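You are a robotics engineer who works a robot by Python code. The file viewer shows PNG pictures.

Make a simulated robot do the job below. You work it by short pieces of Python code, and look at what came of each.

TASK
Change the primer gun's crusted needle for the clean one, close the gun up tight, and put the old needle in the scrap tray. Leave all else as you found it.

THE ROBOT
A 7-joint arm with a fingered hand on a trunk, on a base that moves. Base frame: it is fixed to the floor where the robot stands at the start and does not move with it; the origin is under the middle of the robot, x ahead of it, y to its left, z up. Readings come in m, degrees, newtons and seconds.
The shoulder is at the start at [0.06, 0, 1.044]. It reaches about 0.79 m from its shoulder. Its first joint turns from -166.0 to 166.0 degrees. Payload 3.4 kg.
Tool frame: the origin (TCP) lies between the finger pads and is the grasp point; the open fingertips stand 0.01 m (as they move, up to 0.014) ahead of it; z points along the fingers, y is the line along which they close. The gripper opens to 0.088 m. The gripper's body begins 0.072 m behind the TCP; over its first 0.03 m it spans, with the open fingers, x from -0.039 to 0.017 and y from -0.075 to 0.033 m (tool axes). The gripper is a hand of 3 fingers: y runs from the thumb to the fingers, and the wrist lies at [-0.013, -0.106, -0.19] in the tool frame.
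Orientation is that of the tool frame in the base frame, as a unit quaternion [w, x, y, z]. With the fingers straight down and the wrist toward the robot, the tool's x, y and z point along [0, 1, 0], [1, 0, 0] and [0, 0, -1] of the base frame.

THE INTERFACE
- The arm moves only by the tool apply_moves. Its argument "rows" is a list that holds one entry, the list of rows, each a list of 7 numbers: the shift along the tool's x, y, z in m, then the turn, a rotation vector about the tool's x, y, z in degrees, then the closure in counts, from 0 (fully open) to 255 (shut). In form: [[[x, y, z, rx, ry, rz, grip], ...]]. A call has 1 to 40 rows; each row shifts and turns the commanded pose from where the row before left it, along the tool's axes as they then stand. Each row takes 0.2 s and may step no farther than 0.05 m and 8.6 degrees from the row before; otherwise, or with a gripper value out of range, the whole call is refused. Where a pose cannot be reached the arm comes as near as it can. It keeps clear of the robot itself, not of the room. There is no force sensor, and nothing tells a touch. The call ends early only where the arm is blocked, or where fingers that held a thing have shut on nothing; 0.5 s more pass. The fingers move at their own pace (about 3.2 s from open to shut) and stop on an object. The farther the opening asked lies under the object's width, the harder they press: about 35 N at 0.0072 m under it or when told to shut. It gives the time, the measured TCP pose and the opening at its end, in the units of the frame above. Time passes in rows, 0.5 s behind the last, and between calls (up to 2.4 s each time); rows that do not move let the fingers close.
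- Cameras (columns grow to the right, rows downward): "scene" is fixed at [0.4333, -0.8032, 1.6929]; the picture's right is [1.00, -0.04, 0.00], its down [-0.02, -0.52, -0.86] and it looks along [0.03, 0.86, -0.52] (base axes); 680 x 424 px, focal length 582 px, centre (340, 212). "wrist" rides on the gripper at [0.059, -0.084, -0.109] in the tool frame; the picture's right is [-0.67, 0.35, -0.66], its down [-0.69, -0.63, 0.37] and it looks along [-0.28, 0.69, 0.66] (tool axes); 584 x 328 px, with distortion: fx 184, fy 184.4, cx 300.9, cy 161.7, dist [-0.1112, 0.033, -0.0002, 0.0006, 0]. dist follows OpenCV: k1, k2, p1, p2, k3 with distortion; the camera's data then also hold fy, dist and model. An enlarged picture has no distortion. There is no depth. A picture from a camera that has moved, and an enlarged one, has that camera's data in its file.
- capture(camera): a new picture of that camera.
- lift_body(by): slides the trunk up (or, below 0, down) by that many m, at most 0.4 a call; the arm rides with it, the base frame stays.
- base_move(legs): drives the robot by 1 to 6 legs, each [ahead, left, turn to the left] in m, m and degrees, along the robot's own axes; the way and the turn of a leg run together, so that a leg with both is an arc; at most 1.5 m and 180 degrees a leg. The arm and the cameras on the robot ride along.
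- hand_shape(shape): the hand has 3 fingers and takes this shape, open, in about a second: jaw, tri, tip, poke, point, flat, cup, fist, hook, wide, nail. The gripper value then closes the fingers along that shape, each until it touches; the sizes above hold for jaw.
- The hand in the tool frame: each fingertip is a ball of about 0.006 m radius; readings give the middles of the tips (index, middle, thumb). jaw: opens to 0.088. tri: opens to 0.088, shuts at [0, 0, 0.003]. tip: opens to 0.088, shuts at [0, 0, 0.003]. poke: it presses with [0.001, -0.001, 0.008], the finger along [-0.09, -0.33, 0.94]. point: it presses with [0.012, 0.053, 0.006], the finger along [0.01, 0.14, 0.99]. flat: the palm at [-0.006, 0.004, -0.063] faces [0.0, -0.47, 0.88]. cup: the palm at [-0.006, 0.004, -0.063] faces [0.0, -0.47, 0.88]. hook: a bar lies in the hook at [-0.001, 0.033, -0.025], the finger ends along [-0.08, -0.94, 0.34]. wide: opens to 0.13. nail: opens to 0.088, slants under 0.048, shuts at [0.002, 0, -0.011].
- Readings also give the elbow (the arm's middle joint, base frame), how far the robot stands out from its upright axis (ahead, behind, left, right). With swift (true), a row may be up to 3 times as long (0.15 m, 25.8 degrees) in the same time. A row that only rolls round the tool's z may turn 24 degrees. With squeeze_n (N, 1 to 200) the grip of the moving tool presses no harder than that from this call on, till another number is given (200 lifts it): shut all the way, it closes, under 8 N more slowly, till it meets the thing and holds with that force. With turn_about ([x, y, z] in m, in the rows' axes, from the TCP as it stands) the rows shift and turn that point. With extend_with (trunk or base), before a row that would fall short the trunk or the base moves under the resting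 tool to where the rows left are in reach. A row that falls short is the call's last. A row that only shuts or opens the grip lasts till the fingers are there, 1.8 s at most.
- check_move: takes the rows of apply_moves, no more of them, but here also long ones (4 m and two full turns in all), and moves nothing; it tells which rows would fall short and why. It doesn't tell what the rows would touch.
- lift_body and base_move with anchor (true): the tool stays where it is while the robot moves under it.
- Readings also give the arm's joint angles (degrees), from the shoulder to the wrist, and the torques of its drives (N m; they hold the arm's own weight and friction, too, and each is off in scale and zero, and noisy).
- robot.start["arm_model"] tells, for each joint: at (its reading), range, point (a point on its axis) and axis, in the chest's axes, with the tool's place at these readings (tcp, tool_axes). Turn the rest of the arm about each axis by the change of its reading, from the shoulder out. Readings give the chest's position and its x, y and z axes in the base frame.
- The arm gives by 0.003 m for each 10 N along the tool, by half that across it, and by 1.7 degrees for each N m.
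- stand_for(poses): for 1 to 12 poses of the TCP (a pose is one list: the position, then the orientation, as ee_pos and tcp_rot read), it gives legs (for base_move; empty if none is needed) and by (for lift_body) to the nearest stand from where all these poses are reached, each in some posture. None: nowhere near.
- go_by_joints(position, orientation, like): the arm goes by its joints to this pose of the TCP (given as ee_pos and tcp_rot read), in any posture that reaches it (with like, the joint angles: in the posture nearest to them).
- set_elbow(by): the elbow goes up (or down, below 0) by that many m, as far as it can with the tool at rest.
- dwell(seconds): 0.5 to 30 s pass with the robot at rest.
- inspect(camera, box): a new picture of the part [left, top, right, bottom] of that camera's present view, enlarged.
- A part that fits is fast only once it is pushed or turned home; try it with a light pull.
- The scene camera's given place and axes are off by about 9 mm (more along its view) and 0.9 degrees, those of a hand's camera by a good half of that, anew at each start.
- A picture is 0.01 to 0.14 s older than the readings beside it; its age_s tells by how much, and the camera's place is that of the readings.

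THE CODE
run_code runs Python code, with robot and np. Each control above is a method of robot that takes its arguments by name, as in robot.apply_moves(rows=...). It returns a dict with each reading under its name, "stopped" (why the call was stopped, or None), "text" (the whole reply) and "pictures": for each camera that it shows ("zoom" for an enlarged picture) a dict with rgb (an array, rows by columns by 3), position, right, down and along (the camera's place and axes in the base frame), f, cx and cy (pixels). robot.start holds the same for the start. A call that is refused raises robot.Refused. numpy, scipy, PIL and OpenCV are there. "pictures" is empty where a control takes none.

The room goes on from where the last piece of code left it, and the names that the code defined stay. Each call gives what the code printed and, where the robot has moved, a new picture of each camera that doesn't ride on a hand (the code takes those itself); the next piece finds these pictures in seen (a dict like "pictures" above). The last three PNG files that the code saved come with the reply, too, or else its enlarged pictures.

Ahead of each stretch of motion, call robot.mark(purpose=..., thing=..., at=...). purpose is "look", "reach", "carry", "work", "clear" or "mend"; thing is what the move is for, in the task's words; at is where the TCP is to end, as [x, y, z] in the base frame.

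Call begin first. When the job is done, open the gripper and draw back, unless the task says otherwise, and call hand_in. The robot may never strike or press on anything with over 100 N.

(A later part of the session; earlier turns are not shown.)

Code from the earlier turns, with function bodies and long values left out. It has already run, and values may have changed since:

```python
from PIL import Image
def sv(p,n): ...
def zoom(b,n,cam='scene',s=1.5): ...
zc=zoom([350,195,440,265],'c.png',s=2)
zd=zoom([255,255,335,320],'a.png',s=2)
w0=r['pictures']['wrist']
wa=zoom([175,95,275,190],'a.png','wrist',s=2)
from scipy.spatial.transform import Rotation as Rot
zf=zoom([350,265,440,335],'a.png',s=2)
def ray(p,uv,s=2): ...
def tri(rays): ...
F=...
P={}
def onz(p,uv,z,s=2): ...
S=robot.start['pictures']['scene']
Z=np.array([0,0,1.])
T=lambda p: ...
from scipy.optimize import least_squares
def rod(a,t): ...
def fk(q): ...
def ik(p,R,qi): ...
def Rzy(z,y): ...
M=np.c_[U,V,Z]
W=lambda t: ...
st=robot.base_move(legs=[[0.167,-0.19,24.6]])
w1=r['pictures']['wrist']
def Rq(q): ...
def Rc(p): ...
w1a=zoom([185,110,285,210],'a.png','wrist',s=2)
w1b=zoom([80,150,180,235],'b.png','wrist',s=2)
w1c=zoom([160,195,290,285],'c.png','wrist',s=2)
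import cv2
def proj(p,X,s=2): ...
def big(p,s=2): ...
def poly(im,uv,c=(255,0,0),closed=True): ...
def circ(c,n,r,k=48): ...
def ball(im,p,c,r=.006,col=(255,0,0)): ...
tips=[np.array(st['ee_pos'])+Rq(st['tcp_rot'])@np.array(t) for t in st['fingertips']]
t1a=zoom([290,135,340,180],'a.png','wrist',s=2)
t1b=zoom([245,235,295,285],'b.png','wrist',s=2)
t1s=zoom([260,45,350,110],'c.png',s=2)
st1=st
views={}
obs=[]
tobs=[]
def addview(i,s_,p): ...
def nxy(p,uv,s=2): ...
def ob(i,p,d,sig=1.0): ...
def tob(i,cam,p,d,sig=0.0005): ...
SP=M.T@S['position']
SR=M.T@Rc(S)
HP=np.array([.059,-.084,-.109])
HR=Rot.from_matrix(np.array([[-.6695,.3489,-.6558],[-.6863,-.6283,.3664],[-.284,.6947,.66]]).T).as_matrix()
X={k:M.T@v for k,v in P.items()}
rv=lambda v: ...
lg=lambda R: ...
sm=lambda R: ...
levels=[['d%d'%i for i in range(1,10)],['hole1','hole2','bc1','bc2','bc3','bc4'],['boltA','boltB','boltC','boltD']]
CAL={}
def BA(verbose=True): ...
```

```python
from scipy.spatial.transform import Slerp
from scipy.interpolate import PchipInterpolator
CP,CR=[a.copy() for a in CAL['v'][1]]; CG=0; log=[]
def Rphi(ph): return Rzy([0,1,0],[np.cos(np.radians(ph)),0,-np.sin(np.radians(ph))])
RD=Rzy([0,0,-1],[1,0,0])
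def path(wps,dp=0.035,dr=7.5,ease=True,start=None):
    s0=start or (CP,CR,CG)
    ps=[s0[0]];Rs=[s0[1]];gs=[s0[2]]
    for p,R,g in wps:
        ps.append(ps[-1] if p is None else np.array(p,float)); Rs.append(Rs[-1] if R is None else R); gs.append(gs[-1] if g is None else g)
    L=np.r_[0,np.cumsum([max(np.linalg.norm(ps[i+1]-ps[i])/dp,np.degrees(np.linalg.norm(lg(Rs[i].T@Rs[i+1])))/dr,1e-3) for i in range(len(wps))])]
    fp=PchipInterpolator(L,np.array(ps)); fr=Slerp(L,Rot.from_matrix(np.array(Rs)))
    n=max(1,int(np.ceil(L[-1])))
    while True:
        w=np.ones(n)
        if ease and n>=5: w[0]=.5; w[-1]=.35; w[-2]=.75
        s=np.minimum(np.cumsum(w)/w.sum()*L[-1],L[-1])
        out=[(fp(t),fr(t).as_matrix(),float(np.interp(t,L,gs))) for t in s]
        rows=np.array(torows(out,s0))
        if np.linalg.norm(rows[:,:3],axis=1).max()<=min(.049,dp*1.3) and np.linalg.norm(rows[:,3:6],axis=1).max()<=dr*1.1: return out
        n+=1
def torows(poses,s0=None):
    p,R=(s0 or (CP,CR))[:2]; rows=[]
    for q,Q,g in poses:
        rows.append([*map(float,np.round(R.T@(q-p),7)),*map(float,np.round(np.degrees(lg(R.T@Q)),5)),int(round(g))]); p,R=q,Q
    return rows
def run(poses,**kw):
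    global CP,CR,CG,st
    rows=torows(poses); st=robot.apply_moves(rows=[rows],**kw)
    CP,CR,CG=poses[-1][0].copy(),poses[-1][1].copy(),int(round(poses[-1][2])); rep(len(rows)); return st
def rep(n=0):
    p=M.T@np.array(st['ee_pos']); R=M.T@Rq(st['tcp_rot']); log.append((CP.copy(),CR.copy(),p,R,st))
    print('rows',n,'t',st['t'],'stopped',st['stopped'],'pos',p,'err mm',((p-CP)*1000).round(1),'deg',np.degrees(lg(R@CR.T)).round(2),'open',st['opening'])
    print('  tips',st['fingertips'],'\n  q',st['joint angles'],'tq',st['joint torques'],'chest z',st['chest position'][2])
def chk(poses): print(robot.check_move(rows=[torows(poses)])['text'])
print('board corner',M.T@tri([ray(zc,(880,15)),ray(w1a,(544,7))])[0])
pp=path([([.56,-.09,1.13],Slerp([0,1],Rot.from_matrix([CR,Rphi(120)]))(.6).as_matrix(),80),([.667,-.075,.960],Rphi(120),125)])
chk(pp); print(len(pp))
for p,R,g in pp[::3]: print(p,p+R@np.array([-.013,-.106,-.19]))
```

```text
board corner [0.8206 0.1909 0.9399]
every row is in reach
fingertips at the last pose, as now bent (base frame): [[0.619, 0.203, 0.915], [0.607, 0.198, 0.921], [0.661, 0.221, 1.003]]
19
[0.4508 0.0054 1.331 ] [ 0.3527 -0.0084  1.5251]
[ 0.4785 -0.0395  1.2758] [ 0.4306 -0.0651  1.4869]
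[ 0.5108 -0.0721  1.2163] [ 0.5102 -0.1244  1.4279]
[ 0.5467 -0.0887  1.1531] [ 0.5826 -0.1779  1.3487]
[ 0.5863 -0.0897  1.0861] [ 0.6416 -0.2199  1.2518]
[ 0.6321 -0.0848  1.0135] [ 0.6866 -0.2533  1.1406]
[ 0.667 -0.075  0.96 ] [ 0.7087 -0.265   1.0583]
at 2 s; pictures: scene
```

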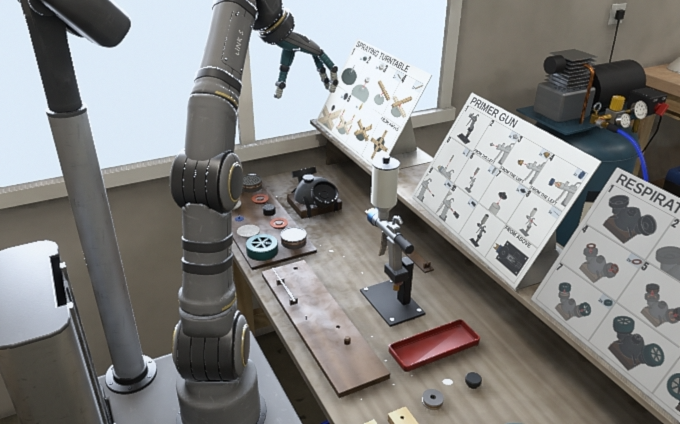

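```python
def wrist(n='c.png'):
    p=robot.capture(camera='wrist')['pictures']['wrist']; Image.fromarray(big(p)).save(n); return p
robot.mark(purpose='reach',thing="primer gun's rear knob",at=W([.667,-.028,.96]).tolist())
run(pp[:14])
w2=wrist(); addview(2,st,w2)
```

```text
rows 14 t 5.5 stopped None pos [ 0.6019 -0.0897  1.0638] err mm [ 1.  -0.8  1.4] deg [-0.07  0.24 -0.06] open 0.0543
  tips [[0.0055, 0.0334, 0.0029], [-0.0089, 0.0328, 0.0043], [0.0001, -0.0328, 0.0031]] 
  q [-16.3, 35.0, -28.4, 69.1, 45.8, 104.8, 69.0] tq [0.17, -9.86, -1.09, -5.24, 0.48, 0.13, 0.01] chest z 1.0421
at 6 s; pictures: scene, c.png
```

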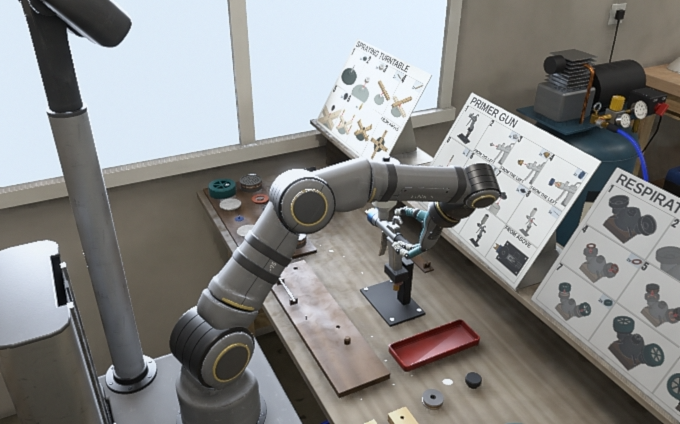

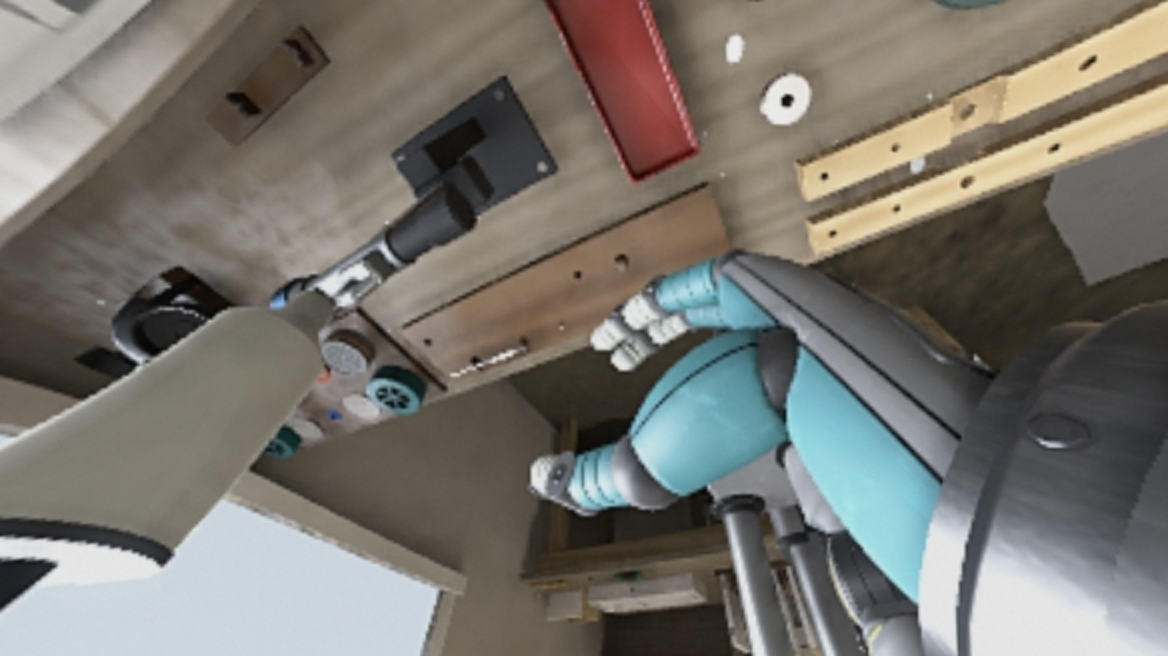

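```python
KD=np.array([-0.1112,0.033,-0.0002,0.0006,0]); KK=np.array([[184,0,300.9],[0,184.4,161.7],[0,0,1.]])
def vpose(i): return CAL['v'][i] if i in CAL['v'] else (views[i]['p'],views[i]['R'])
def campose(i):
    if i=='S': return CAL['sp'],CAL['sR']
    p,R=vpose(i); return p+R@CAL['hp'],R@CAL['hR']
def fix(p,i=None):
    c,R=campose(p['vid'] if i is None else i); q=dict(p); q.update(position=c,right=R[:,0],down=R[:,1],along=R[:,2]); return q
def shot(i,x,w=96):
    c,R=campose(i); d=R.T@(np.array(x)-c)
    if d[2]<=0.01: return None
    if i=='S': u,v=340+582*d[0]/d[2],212+582*d[1]/d[2]; Wd,Hd=680,424
    else:
        if np.hypot(d[0],d[1])/d[2]>1.9: return None
        u,v=cv2.projectPoints(d[None],np.zeros(3),np.zeros(3),KK,KD)[0].ravel(); Wd,Hd=584,328
    if not(4<u<Wd-4 and 4<v<Hd-4): return None
    h=w*Hd/Wd; u=np.clip(u,w/2,Wd-w/2); v=np.clip(v,h/2,Hd-h/2)
    p=robot.inspect(camera='scene' if i=='S' else 'wrist',box=[int(u-w/2),int(v-h/2),int(u+w/2),int(v+h/2)])['pictures']['zoom']; p=dict(p); p['vid']=i; return p
RAD={'d1':.002,'d2':.0022,'d3':.002,'d4':.002,'d5':.011,'d6':.003,'d7':.0025,'d8':.002,'d9':.002,'hole1':-.007,'hole2':-.007,'brg':-.006}
def blob(p,x,r):
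    q=fix(p); c=proj(q,x,1); e=proj(q,circ(x,Z,abs(r)),1)-c; n=int(np.abs(e).max()*1.5+4)
    t=np.zeros(((2*n+1)*4,)*2,np.uint8); cv2.fillPoly(t,[np.round(((e+n+.5)*4-.5)*16).astype(np.int32)],255,cv2.LINE_8,4); t=cv2.resize(t,None,fx=.25,fy=.25,interpolation=cv2.INTER_AREA).astype(np.float32)*np.sign(r)
    g=p['rgb'].astype(np.float32).mean(2); m=cv2.matchTemplate(cv2.copyMakeBorder(g,n,n,n,n,cv2.BORDER_REPLICATE),t.astype(np.float32),cv2.TM_CCOEFF_NORMED)
    yy,xx=np.mgrid[:m.shape[0],:m.shape[1]]; mm=np.where(np.hypot(xx-c[0],yy-c[1])<28,m,-1); mm[[0,-1]]=-1; mm[:,[0,-1]]=-1; j,i=np.unravel_index(mm.argmax(),m.shape)
    sub=lambda a,b,c:(a-c)/(2*(a-2*b+c)-1e-9)
    return np.array([i+sub(*m[j,i-1:i+2]),j+sub(*m[j-1:j+2,i])]),m[j,i]
SH={}
def look(i,extra=('boltA','boltB','boltC','boltD','peg','pin','bc1','bc2','bc3','bc4','ntip','nend'),n='a.png'):
    tiles=[]
    for k in list(RAD)+list(extra):
        p=shot(i,X[k])
        if p is None: continue
        c=proj(fix(p),X[k],1); ci=np.round(c).astype(int); SH[i,k]=(p,ci)
        im=cv2.resize(cv2.getRectSubPix(p['rgb'],(67,67),(float(ci[0]),float(ci[1]))),(201,201),interpolation=cv2.INTER_CUBIC)[:200,:200].copy(); lab=k
        if k in RAD:
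            uv,sc=blob(p,X[k],RAD[k]); lab+=' %.2f'%sc
            if sc>.88:
                ob(i,p,{k:(uv+.5)*2-.5}); cv2.drawMarker(im,tuple(np.round((uv-ci)*3+100).astype(int).tolist()),(255,0,0),cv2.MARKER_CROSS,7,1)
        cv2.putText(im,lab,(3,14),0,.5,(255,255,0),1); tiles.append(im)
    while len(tiles)%6: tiles.append(np.zeros((200,200,3),np.uint8))
    Image.fromarray(np.vstack([np.hstack(tiles[j:j+6]) for j in range(0,len(tiles),6)])).save(n)
def pick(i,d):
    for k,(u,v) in d.items():
        p,ci=SH[i,k]; uv=ci+(np.array([u%200,v%200])-100)/3; ob(i,p,{k:(uv+.5)*2-.5})
look(2)
k2=shot(2,X['knob']+[0,.03,0],130); Image.fromarray(big(k2)).save('b.png')
```

```text
at 6 s; pictures: a.png, b.png
```

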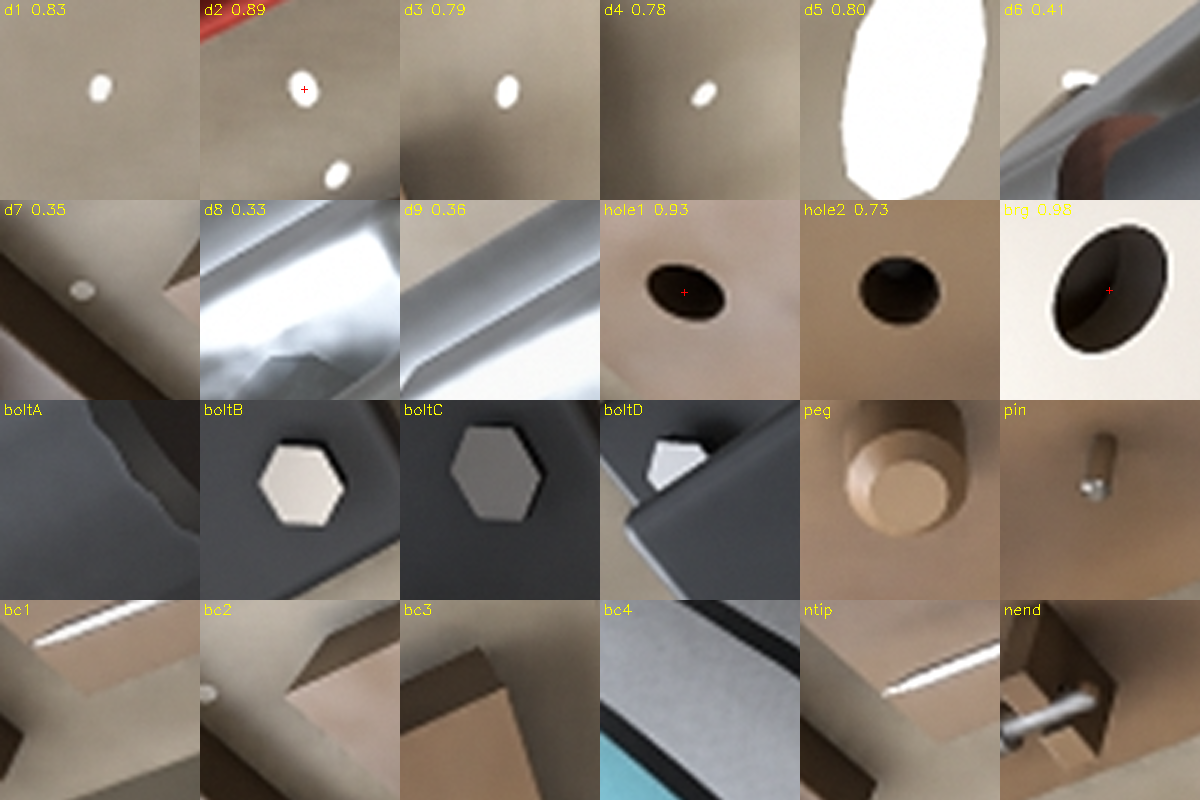

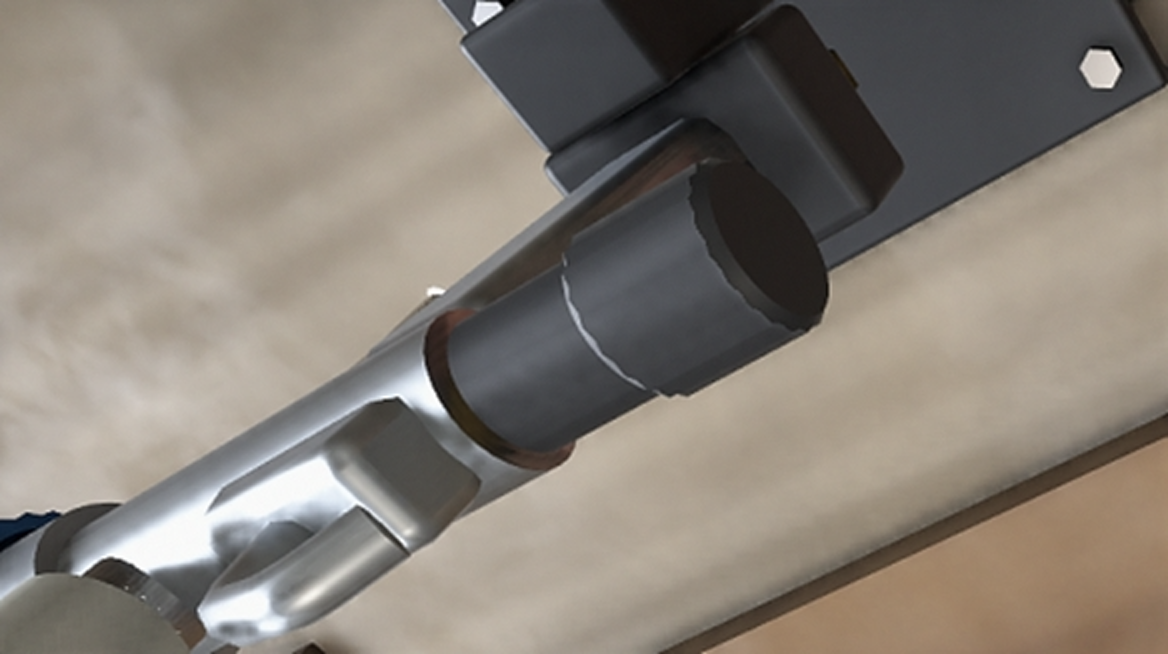

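```python
RAD['hole2']=-.0055
pick(2,{'d1':(100,88),'d3':(507,91),'d4':(704,94),'d7':(82,290),'hole2':(899,290),'boltB':(301,485),'boltC':(496,473),'peg':(909,497),'pin':(1093,490),'bc1':(88,696),'bc2':(286,693),'bc3':(505,686),'ntip':(880,694)})
ob(2,k2,{'knob':(768,240)},2)
BA()
for k in ('knob','peg','pin','lid','ntip','nend','boltA','boltB','boltC','boltD','bc1','bc4'): print(k,X[k],CAL['sd'][k])
def cyl(im,q,c,segs,col=(255,0,0),ax=np.array([0,1.,0])):
    for v,r in segs: poly(im,proj(q,circ(np.array(c)+ax*v,ax,r)),col)
segs=[(0,.0105),(.0015,.012),(.022,.012),(.045,.010),(.047,.013)]
for p,i,n in [(k2,2,'a'),(zc,'S','b')]:
    im=big(p); cyl(im,fix(p,i),X['knob'],segs); Image.fromarray(im).save(n+'.png')
print('err',CAL['v'][2][0]-CP,np.degrees(lg(CAL['v'][2][1]@CR.T)))
```

```text
cost 37.74670854817466 150 scene [-0.0098 -0.0015 -0.0059 -0.0011 -0.0114  0.0017] hand [ 0.0003  0.0042  0.0014 -0.0048 -0.0068  0.002 ] sd [0.0006 0.0008 0.0006 0.0017 0.0018 0.0023]
tips [ 0.6  1.4  0.1 -1.  -0.6 -1.5 -0.3  1.9 -1.1 -1.3  0.5  0.6]
knob [ 0.6684 -0.0376  0.9602] [0.0008 0.0008 0.0011]
peg [ 0.5033 -0.0632  0.7911] [0.0008 0.0008 0.0013]
pin [0.4536 0.0472 0.7866] [0.0007 0.0008 0.0013]
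lid [0.6685 0.0823 1.1348] [0.0009 0.0008 0.0008]
ntip [0.4484 0.2506 0.7901] [0.0008 0.001  0.0013]
nend [0.4485 0.1034 0.7894] [0.0007 0.0008 0.0013]
boltA [0.636  0.0899 0.7713] [0.0009 0.0008 0.0014]
boltB [ 0.6358 -0.0365  0.7713] [0.0009 0.0007 0.0014]
boltC [ 0.7121 -0.0364  0.7713] [0.001  0.0007 0.0014]
boltD [0.7121 0.09   0.7713] [0.0011 0.0009 0.0014]
bc1 [0.4235 0.2666 0.7751] [0.0008 0.0011 0.0013]
bc4 [ 0.4239 -0.1835  0.775 ] [0.001  0.001  0.0013]
err [ 0.0005 -0.0004  0.0016] [-0.076   0.2005 -0.0036]
at 6 s; pictures: a.png, b.png
```

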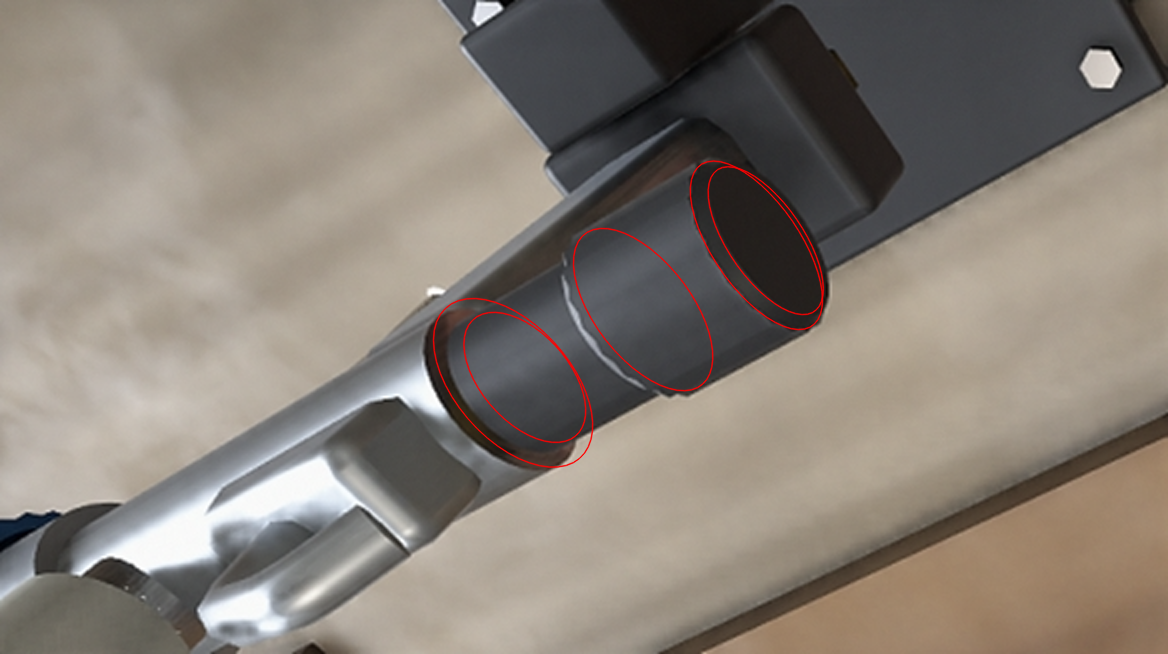

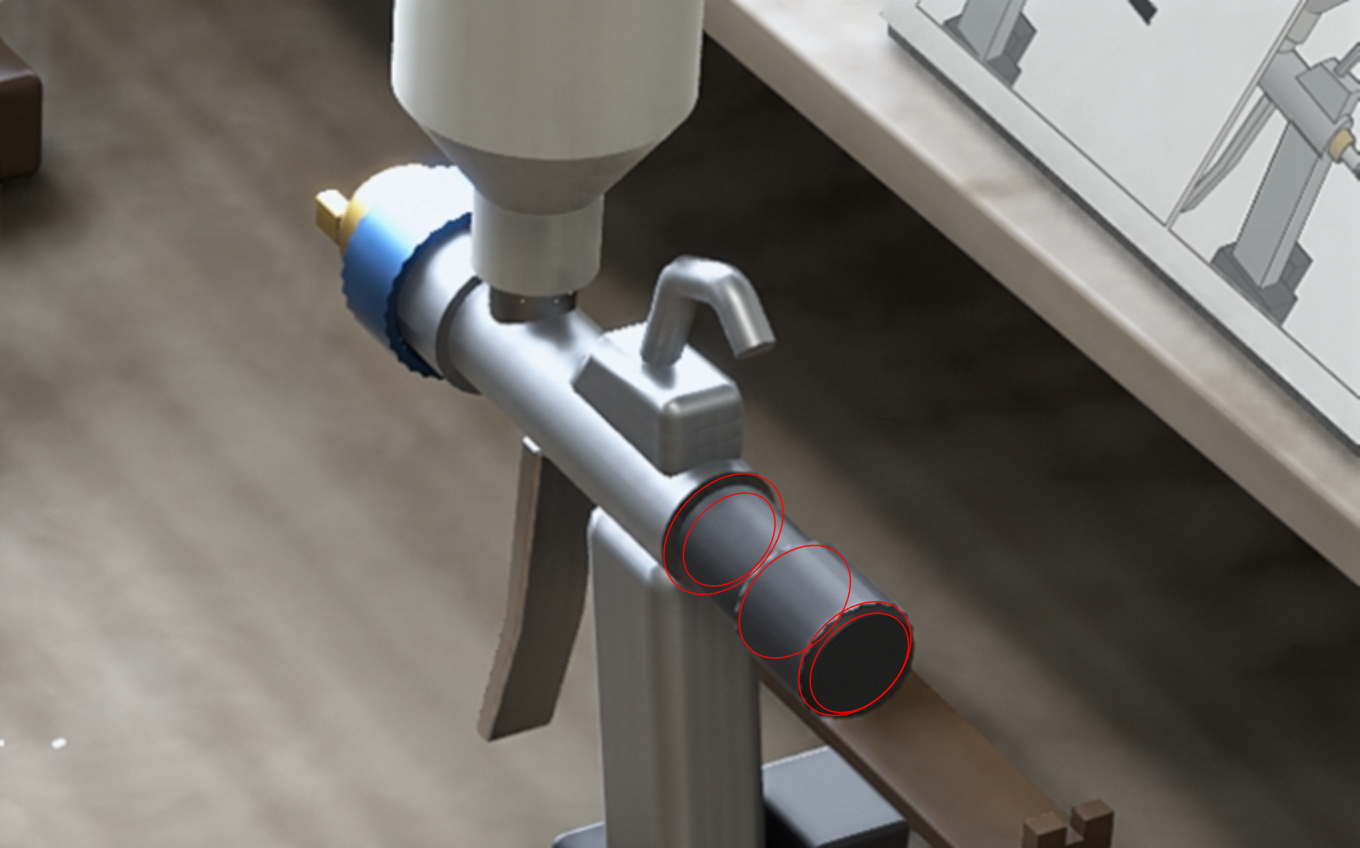

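```python
CP=CP+np.array([.0005,-.0004,.0012]); CR=rv(np.radians([-.05,.15,0]))@CR
AX=np.array([.6684,0,.9602]); GO=np.array([-.0015,.0009,0])
def kp(v,ph,g=None,off=None):
    R=Rphi(ph); return (AX+[0,v,0]-R@(GO if off is None else off),R,CG if g is None else g)
pp=path([kp(-.065,120,125)],dp=.03); pp+=path([kp(-.029,120,125)],dp=.012,start=pp[-1])
run(pp)
w3=wrist(); addview(3,st,w3); look(3)
k3=shot(3,X['knob']+[0,.02,0],130); im=big(k3); segs=[(0,.0105),(.0015,.0122),(.0235,.0122),(.0475,.0105),(.05,.013)]; cyl(im,fix(k3),X['knob'],segs); Image.fromarray(im).save('b.png')
```

```text
rows 10 t 8.1 stopped None pos [ 0.6702 -0.029   0.958 ] err mm [ 0.  -0.  -2.2] deg [ 0.03 -0.14 -0.1 ] open 0.0444
  tips [[0.0043, 0.0277, 0.0029], [-0.0089, 0.0293, 0.0039], [0.0, -0.0291, 0.0013]] 
  q [-10.8, 58.1, -20.6, 59.1, 68.6, 99.1, 90.0] tq [-0.47, -11.96, -0.78, -5.32, 0.6, 0.25, 0.06] chest z 1.0437
at 8 s; pictures: scene, c.png, a.png, b.png
```

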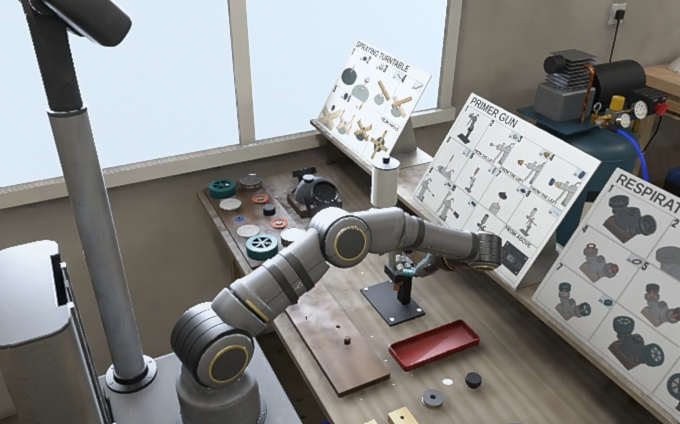

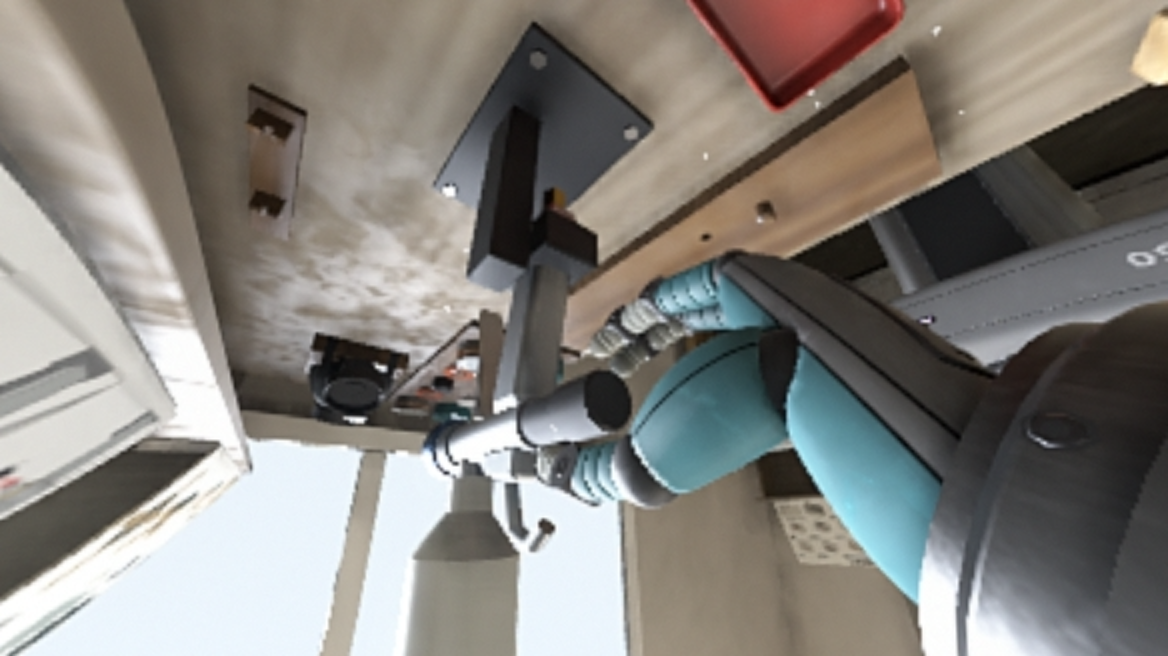

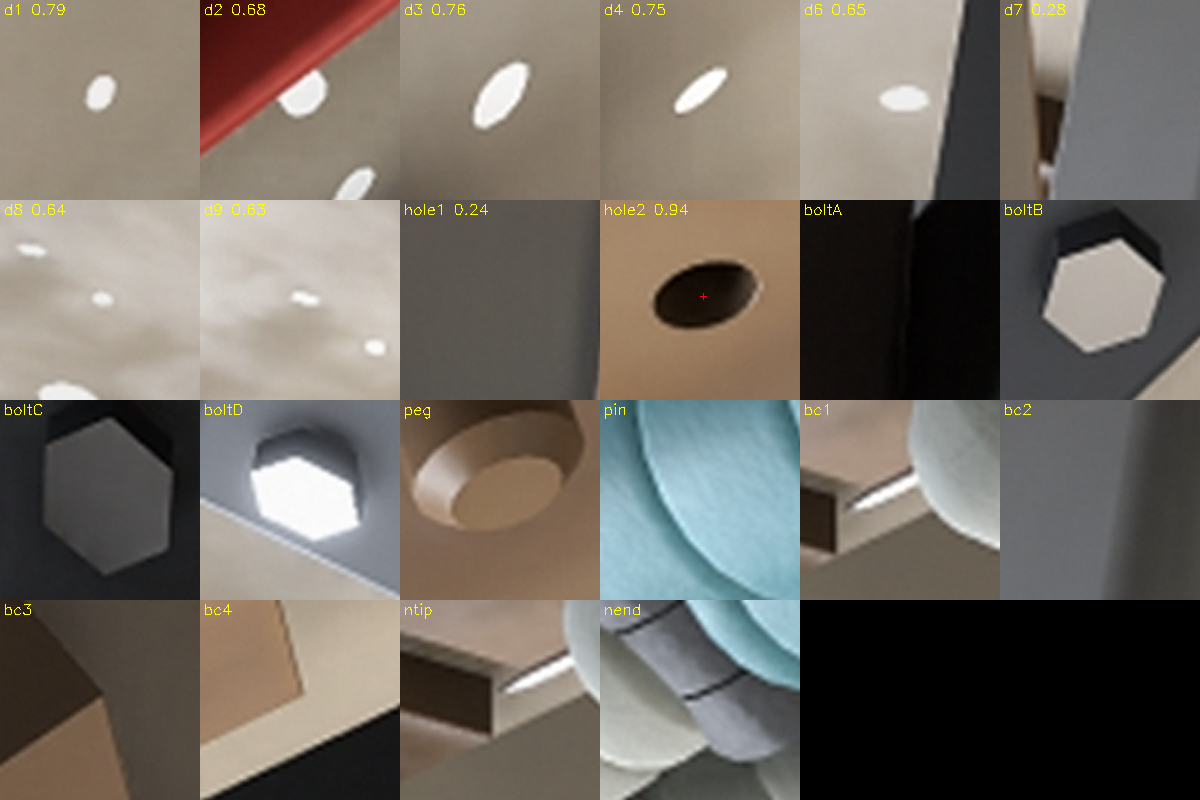

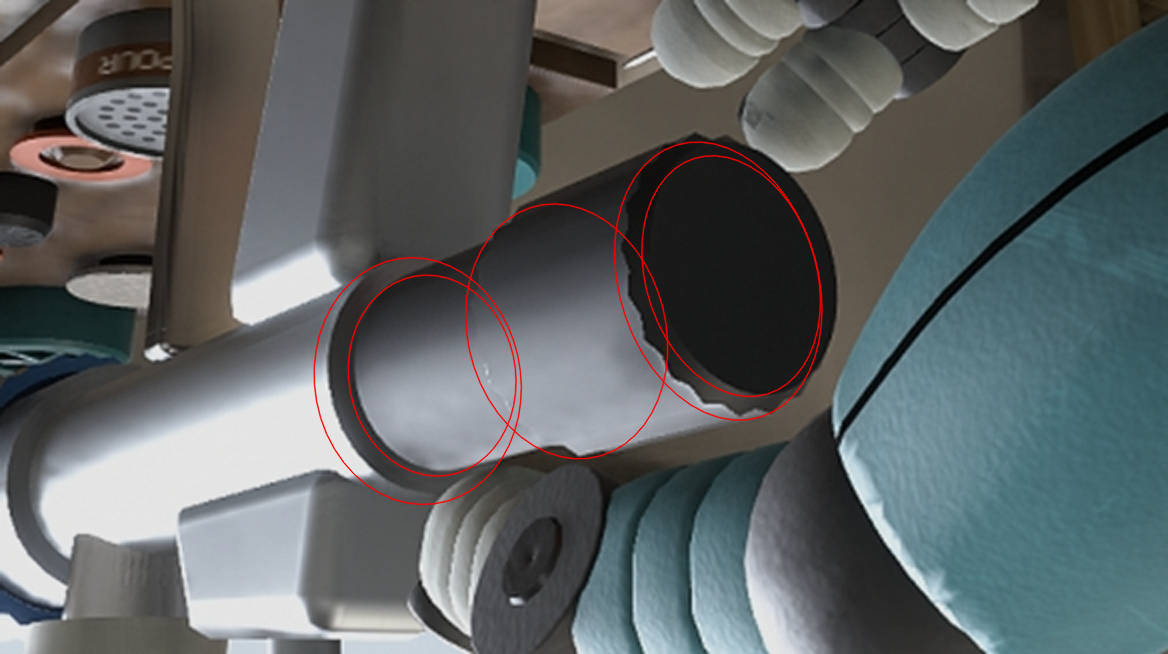

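```python
pick(3,{'d1':(100,92),'d3':(501,95),'d4':(701,90),'d6':(904,98),'d8':(102,299),'d9':(305,298),'boltB':(1104,296),'boltC':(108,496),'boltD':(306,498),'peg':(507,494),'bc3':(103,695),'bc4':(304,693),'ntip':(499,690)})
ob(3,k3,{'knob':(743,271)},2); tob(3,'W',k3,{0:(705,34),1:(798,116)})
BA()
for k in ('knob','peg','pin','lid','ntip','nend','boltA','boltB','boltC','boltD','bc1','bc4'): print(k,X[k],CAL['sd'][k])
p,R=CAL['v'][3]; print('err',p-CP,np.degrees(lg(R@CR.T)),'knob in tool',R.T@(X['knob']-p))
chk([kp(-.029-.0002*i,120-20*i) for i in range(1,10)])
```

```text
cost 47.59436008646349 190 scene [-0.0103  0.0001 -0.006  -0.0011 -0.0104  0.0005] hand [ 0.0003  0.0043  0.0016 -0.0042 -0.0063  0.0038] sd [0.0005 0.0006 0.0005 0.0015 0.0015 0.0018]
tips [ 0.7  1.2  0.2 -1.3 -0.6 -1.4  0.   1.5 -0.8 -1.8  0.6  0.6  0.8  0.8
 -1.7 -0.6]
knob [ 0.6678 -0.0377  0.9602] [0.0006 0.0006 0.0006]
peg [ 0.5026 -0.0633  0.7915] [0.0006 0.0006 0.0008]
pin [0.4531 0.0474 0.7868] [0.0006 0.0007 0.0008]
lid [0.668  0.082  1.1347] [0.0007 0.0006 0.0007]
ntip [0.4483 0.251  0.7898] [0.0006 0.0008 0.0009]
nend [0.448  0.1036 0.7896] [0.0006 0.0007 0.001 ]
boltA [0.6353 0.0898 0.7715] [0.0007 0.0007 0.0009]
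boltB [ 0.635  -0.0365  0.7715] [0.0007 0.0005 0.0008]
boltC [ 0.7111 -0.0365  0.7715] [0.0007 0.0005 0.0008]
boltD [0.7112 0.0897 0.7715] [0.0007 0.0006 0.0008]
bc1 [0.4232 0.2666 0.7753] [0.0006 0.0008 0.0008]
bc4 [ 0.423  -0.1833  0.7754] [0.0008 0.0009 0.0008]
err [-0.      0.     -0.0022] [ 0.0406 -0.0353 -0.128 ] knob in tool [-0.0031 -0.0007 -0.0087]
every row is in reach
fingertips at the last pose, as now bent (base frame): [[0.627, 0.256, 0.986], [0.638, 0.261, 0.98], [0.605, 0.245, 0.934]]
at 8 s; pictures: scene
```

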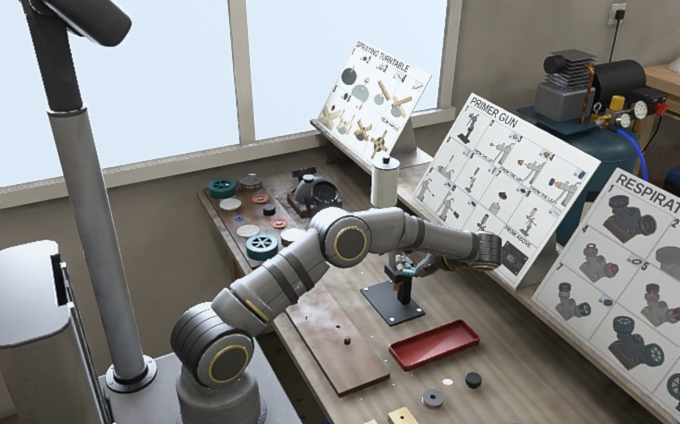

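```python
CP=CP+np.array([0,0,-.002]); AX=np.array([.6678,0,.9602])
run([kp(-.029,120,150),kp(-.029,120,255),kp(-.029,120,255)],squeeze_n=30)
vid=3
def view(full=False,**kw):
    global vid
    vid+=1; w=wrist('w.png'); addview(vid,st,w)
    if full: look(vid,**kw)
    return vid
def tipsW(i): 
    p,R=vpose(i); return [p+R@np.array(t) for t in views[i]['st']['fingertips']]
view(); k4=shot(vid,X['knob']+[0,.02,0],130); im=big(k4); cyl(im,fix(k4),X['knob'],segs)
for t in tipsW(vid): ball(im,fix(k4),t,col=(0,255,0))
Image.fromarray(im).save('b.png')
```

```text
rows 3 t 10.2 stopped None pos [ 0.6715 -0.0286  0.9593] err mm [ 2.   0.4 -0.9] deg [-0.01 -0.3  -0.09] open 0.0141
  tips [[0.0071, 0.012, 0.003], [-0.0098, 0.0142, 0.0022], [-0.0019, -0.0139, 0.0016]] 
  q [-10.9, 57.7, -20.6, 59.3, 68.5, 98.9, 90.1] tq [-0.43, -12.61, -0.74, -4.41, 0.22, 1.5, -0.08] chest z 1.0447
at 10 s; pictures: scene, w.png, b.png
```

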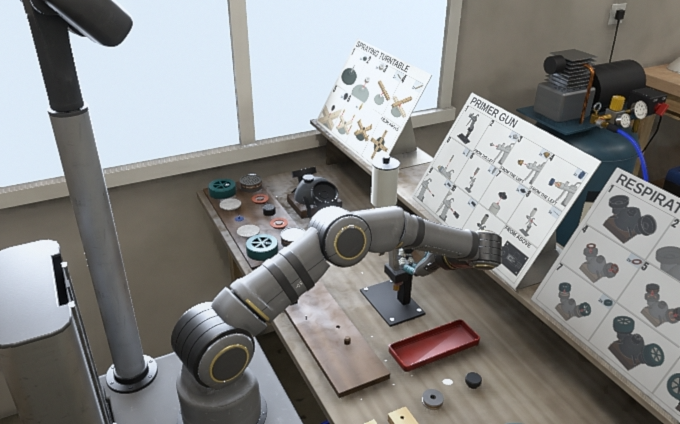

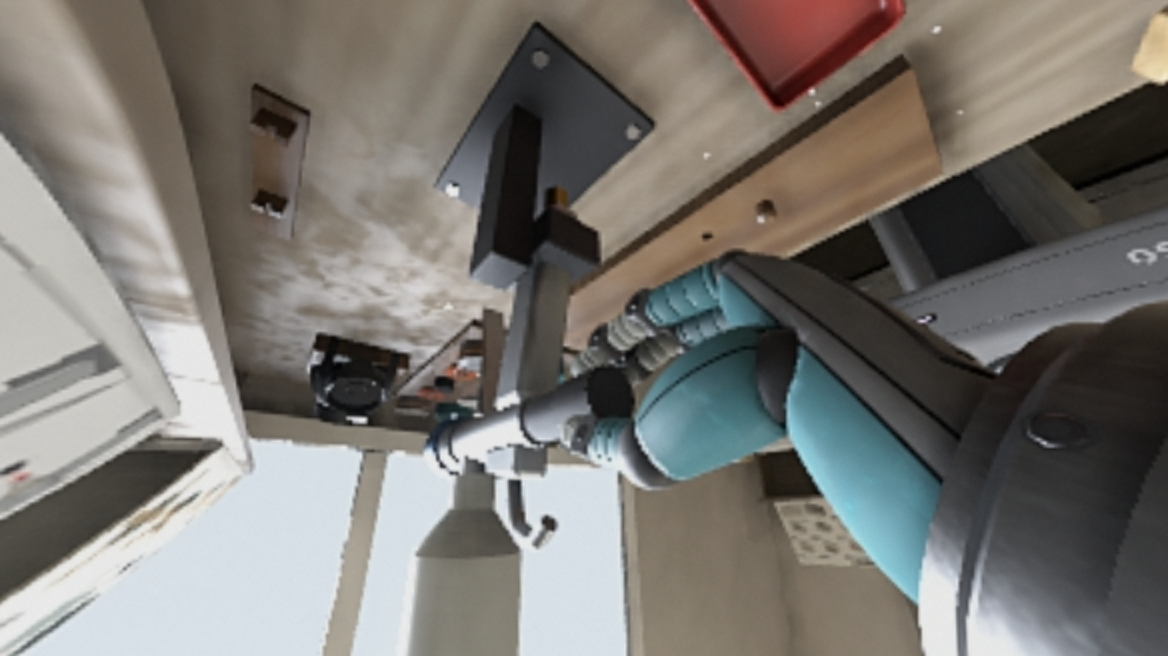

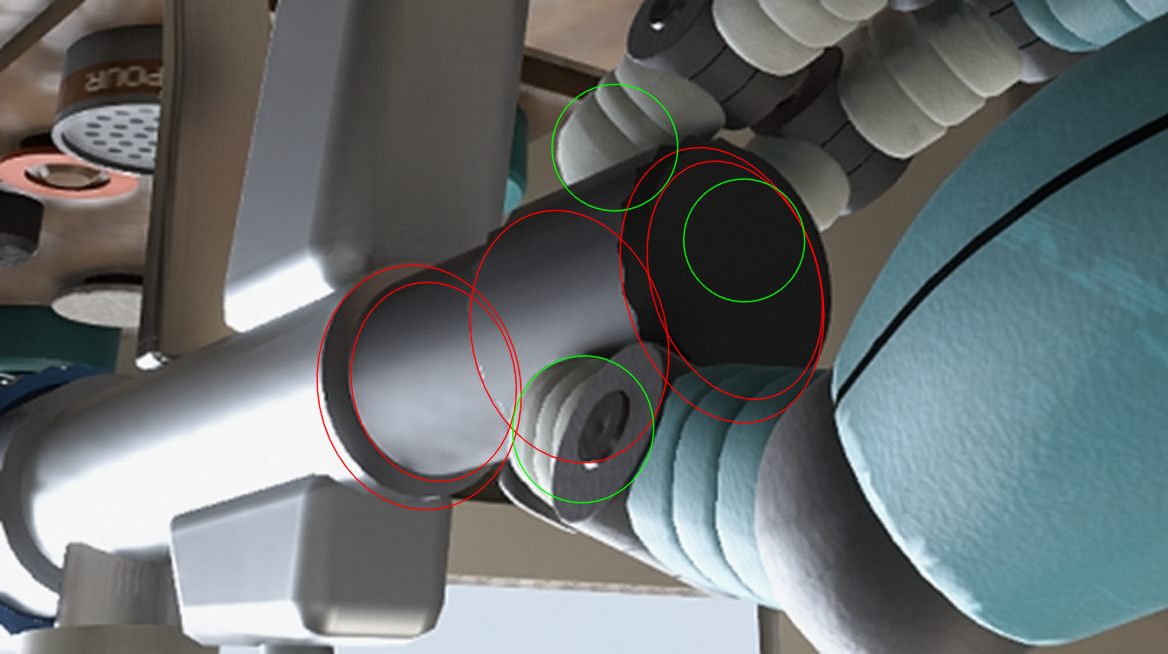

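```python
GO=np.array([-.0031,.0008,0])
def tipc():
    t=np.array(st['fingertips']); A=2*(t[0,:2]-t[1:,:2]); b=(t[0,:2]**2).sum()-(t[1:,:2]**2).sum(1); c=np.linalg.solve(A,b); return c,np.linalg.norm(t[0,:2]-c)
robot.mark(purpose='work',thing="primer gun's rear knob (unscrew)",at=W(kp(-.0295,-40)[0]).tolist())
def stroke(v0,v1,a0,a1,step=14,g=None):
    n=int(np.ceil(abs(a1-a0)/step))+1; w=np.ones(n); w[0]=w[-1]=.5; s=np.cumsum(w)/w.sum()
    return [kp(v0+(v1-v0)*t,a0+(a1-a0)*t,g) for t in s]
pp=stroke(-.029,-.0298,120,-40,8.4)
run(pp); print(tipc())
view(True); k5=shot(vid,X['knob']+[0,.02,0],130); im=big(k5); cyl(im,fix(k5),X['knob'],segs); Image.fromarray(im).save('b.png')
```

```text
rows 21 t 15.3 stopped None pos [ 0.6669 -0.0284  0.963 ] err mm [1.7 1.4 0.9] deg [-0.03 -0.27 -0.2 ] open 0.014
  tips [[0.0015, 0.0137, 0.0029], [-0.0094, 0.0137, 0.0033], [0.0051, -0.0139, 0.0014]] 
  q [-8.7, 60.1, -10.2, 93.6, 134.7, 102.4, -96.6] tq [-0.45, -10.26, -0.23, -3.14, -0.21, 0.96, 0.0] chest z 1.0442
(array([-0.004, -0.001]), np.float64(0.015720583896090705))
Traceback (most recent call last):
  File "code20", line 11, in <module>
    view(True); k5=shot(vid,X['knob']+[0,.02,0],130); im=big(k5); cyl(im,fix(k5),X['knob'],segs); Image.fromarray(im).save('b.png')
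    ~~~~^^^^^^
  File "code19", line 8, in view
    if full: look(vid,**kw)
             ~~~~^^^^^^^^^^
  File "code15", line 41, in look
    Image.fromarray(np.vstack([np.hstack(tiles[j:j+6]) for j in range(0,len(tiles),6)])).save(n)
                    ~~~~~~~~~^^^^^^^^^^^^^^^^^^^^^^^^^^^^^^^^^^^^^^^^^^^^^^^^^^^^^^^^^^
ValueError: need at least one array to concatenate
at 15 s; pictures: scene, w.png
```

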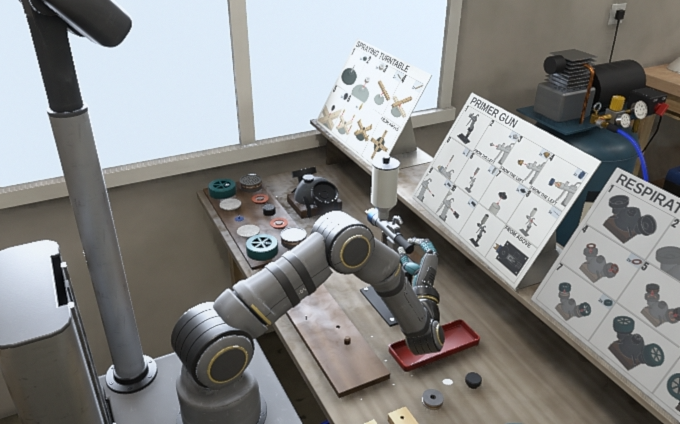

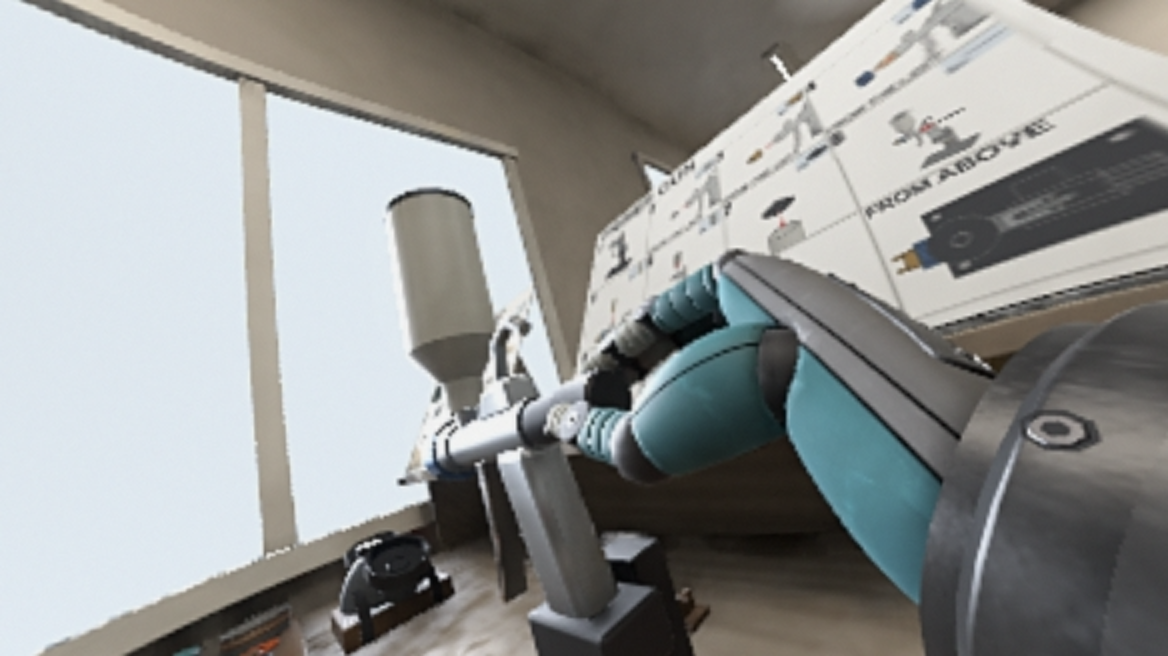

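```python
k5=shot(vid,X['knob']+[0,.02,0],130); im=big(k5); Image.fromarray(im).save('b.png')
zc2=zoom([350,195,440,265],'c.png',s=2)
a=np.hstack([zc['rgb'][200:380,300:480],zc2['rgb'][200:380,300:480]]); Image.fromarray(cv2.resize(a,None,fx=4,fy=4,interpolation=cv2.INTER_CUBIC)).save('a.png')
```

```text
at 15 s; pictures: b.png, c.png, a.png
```

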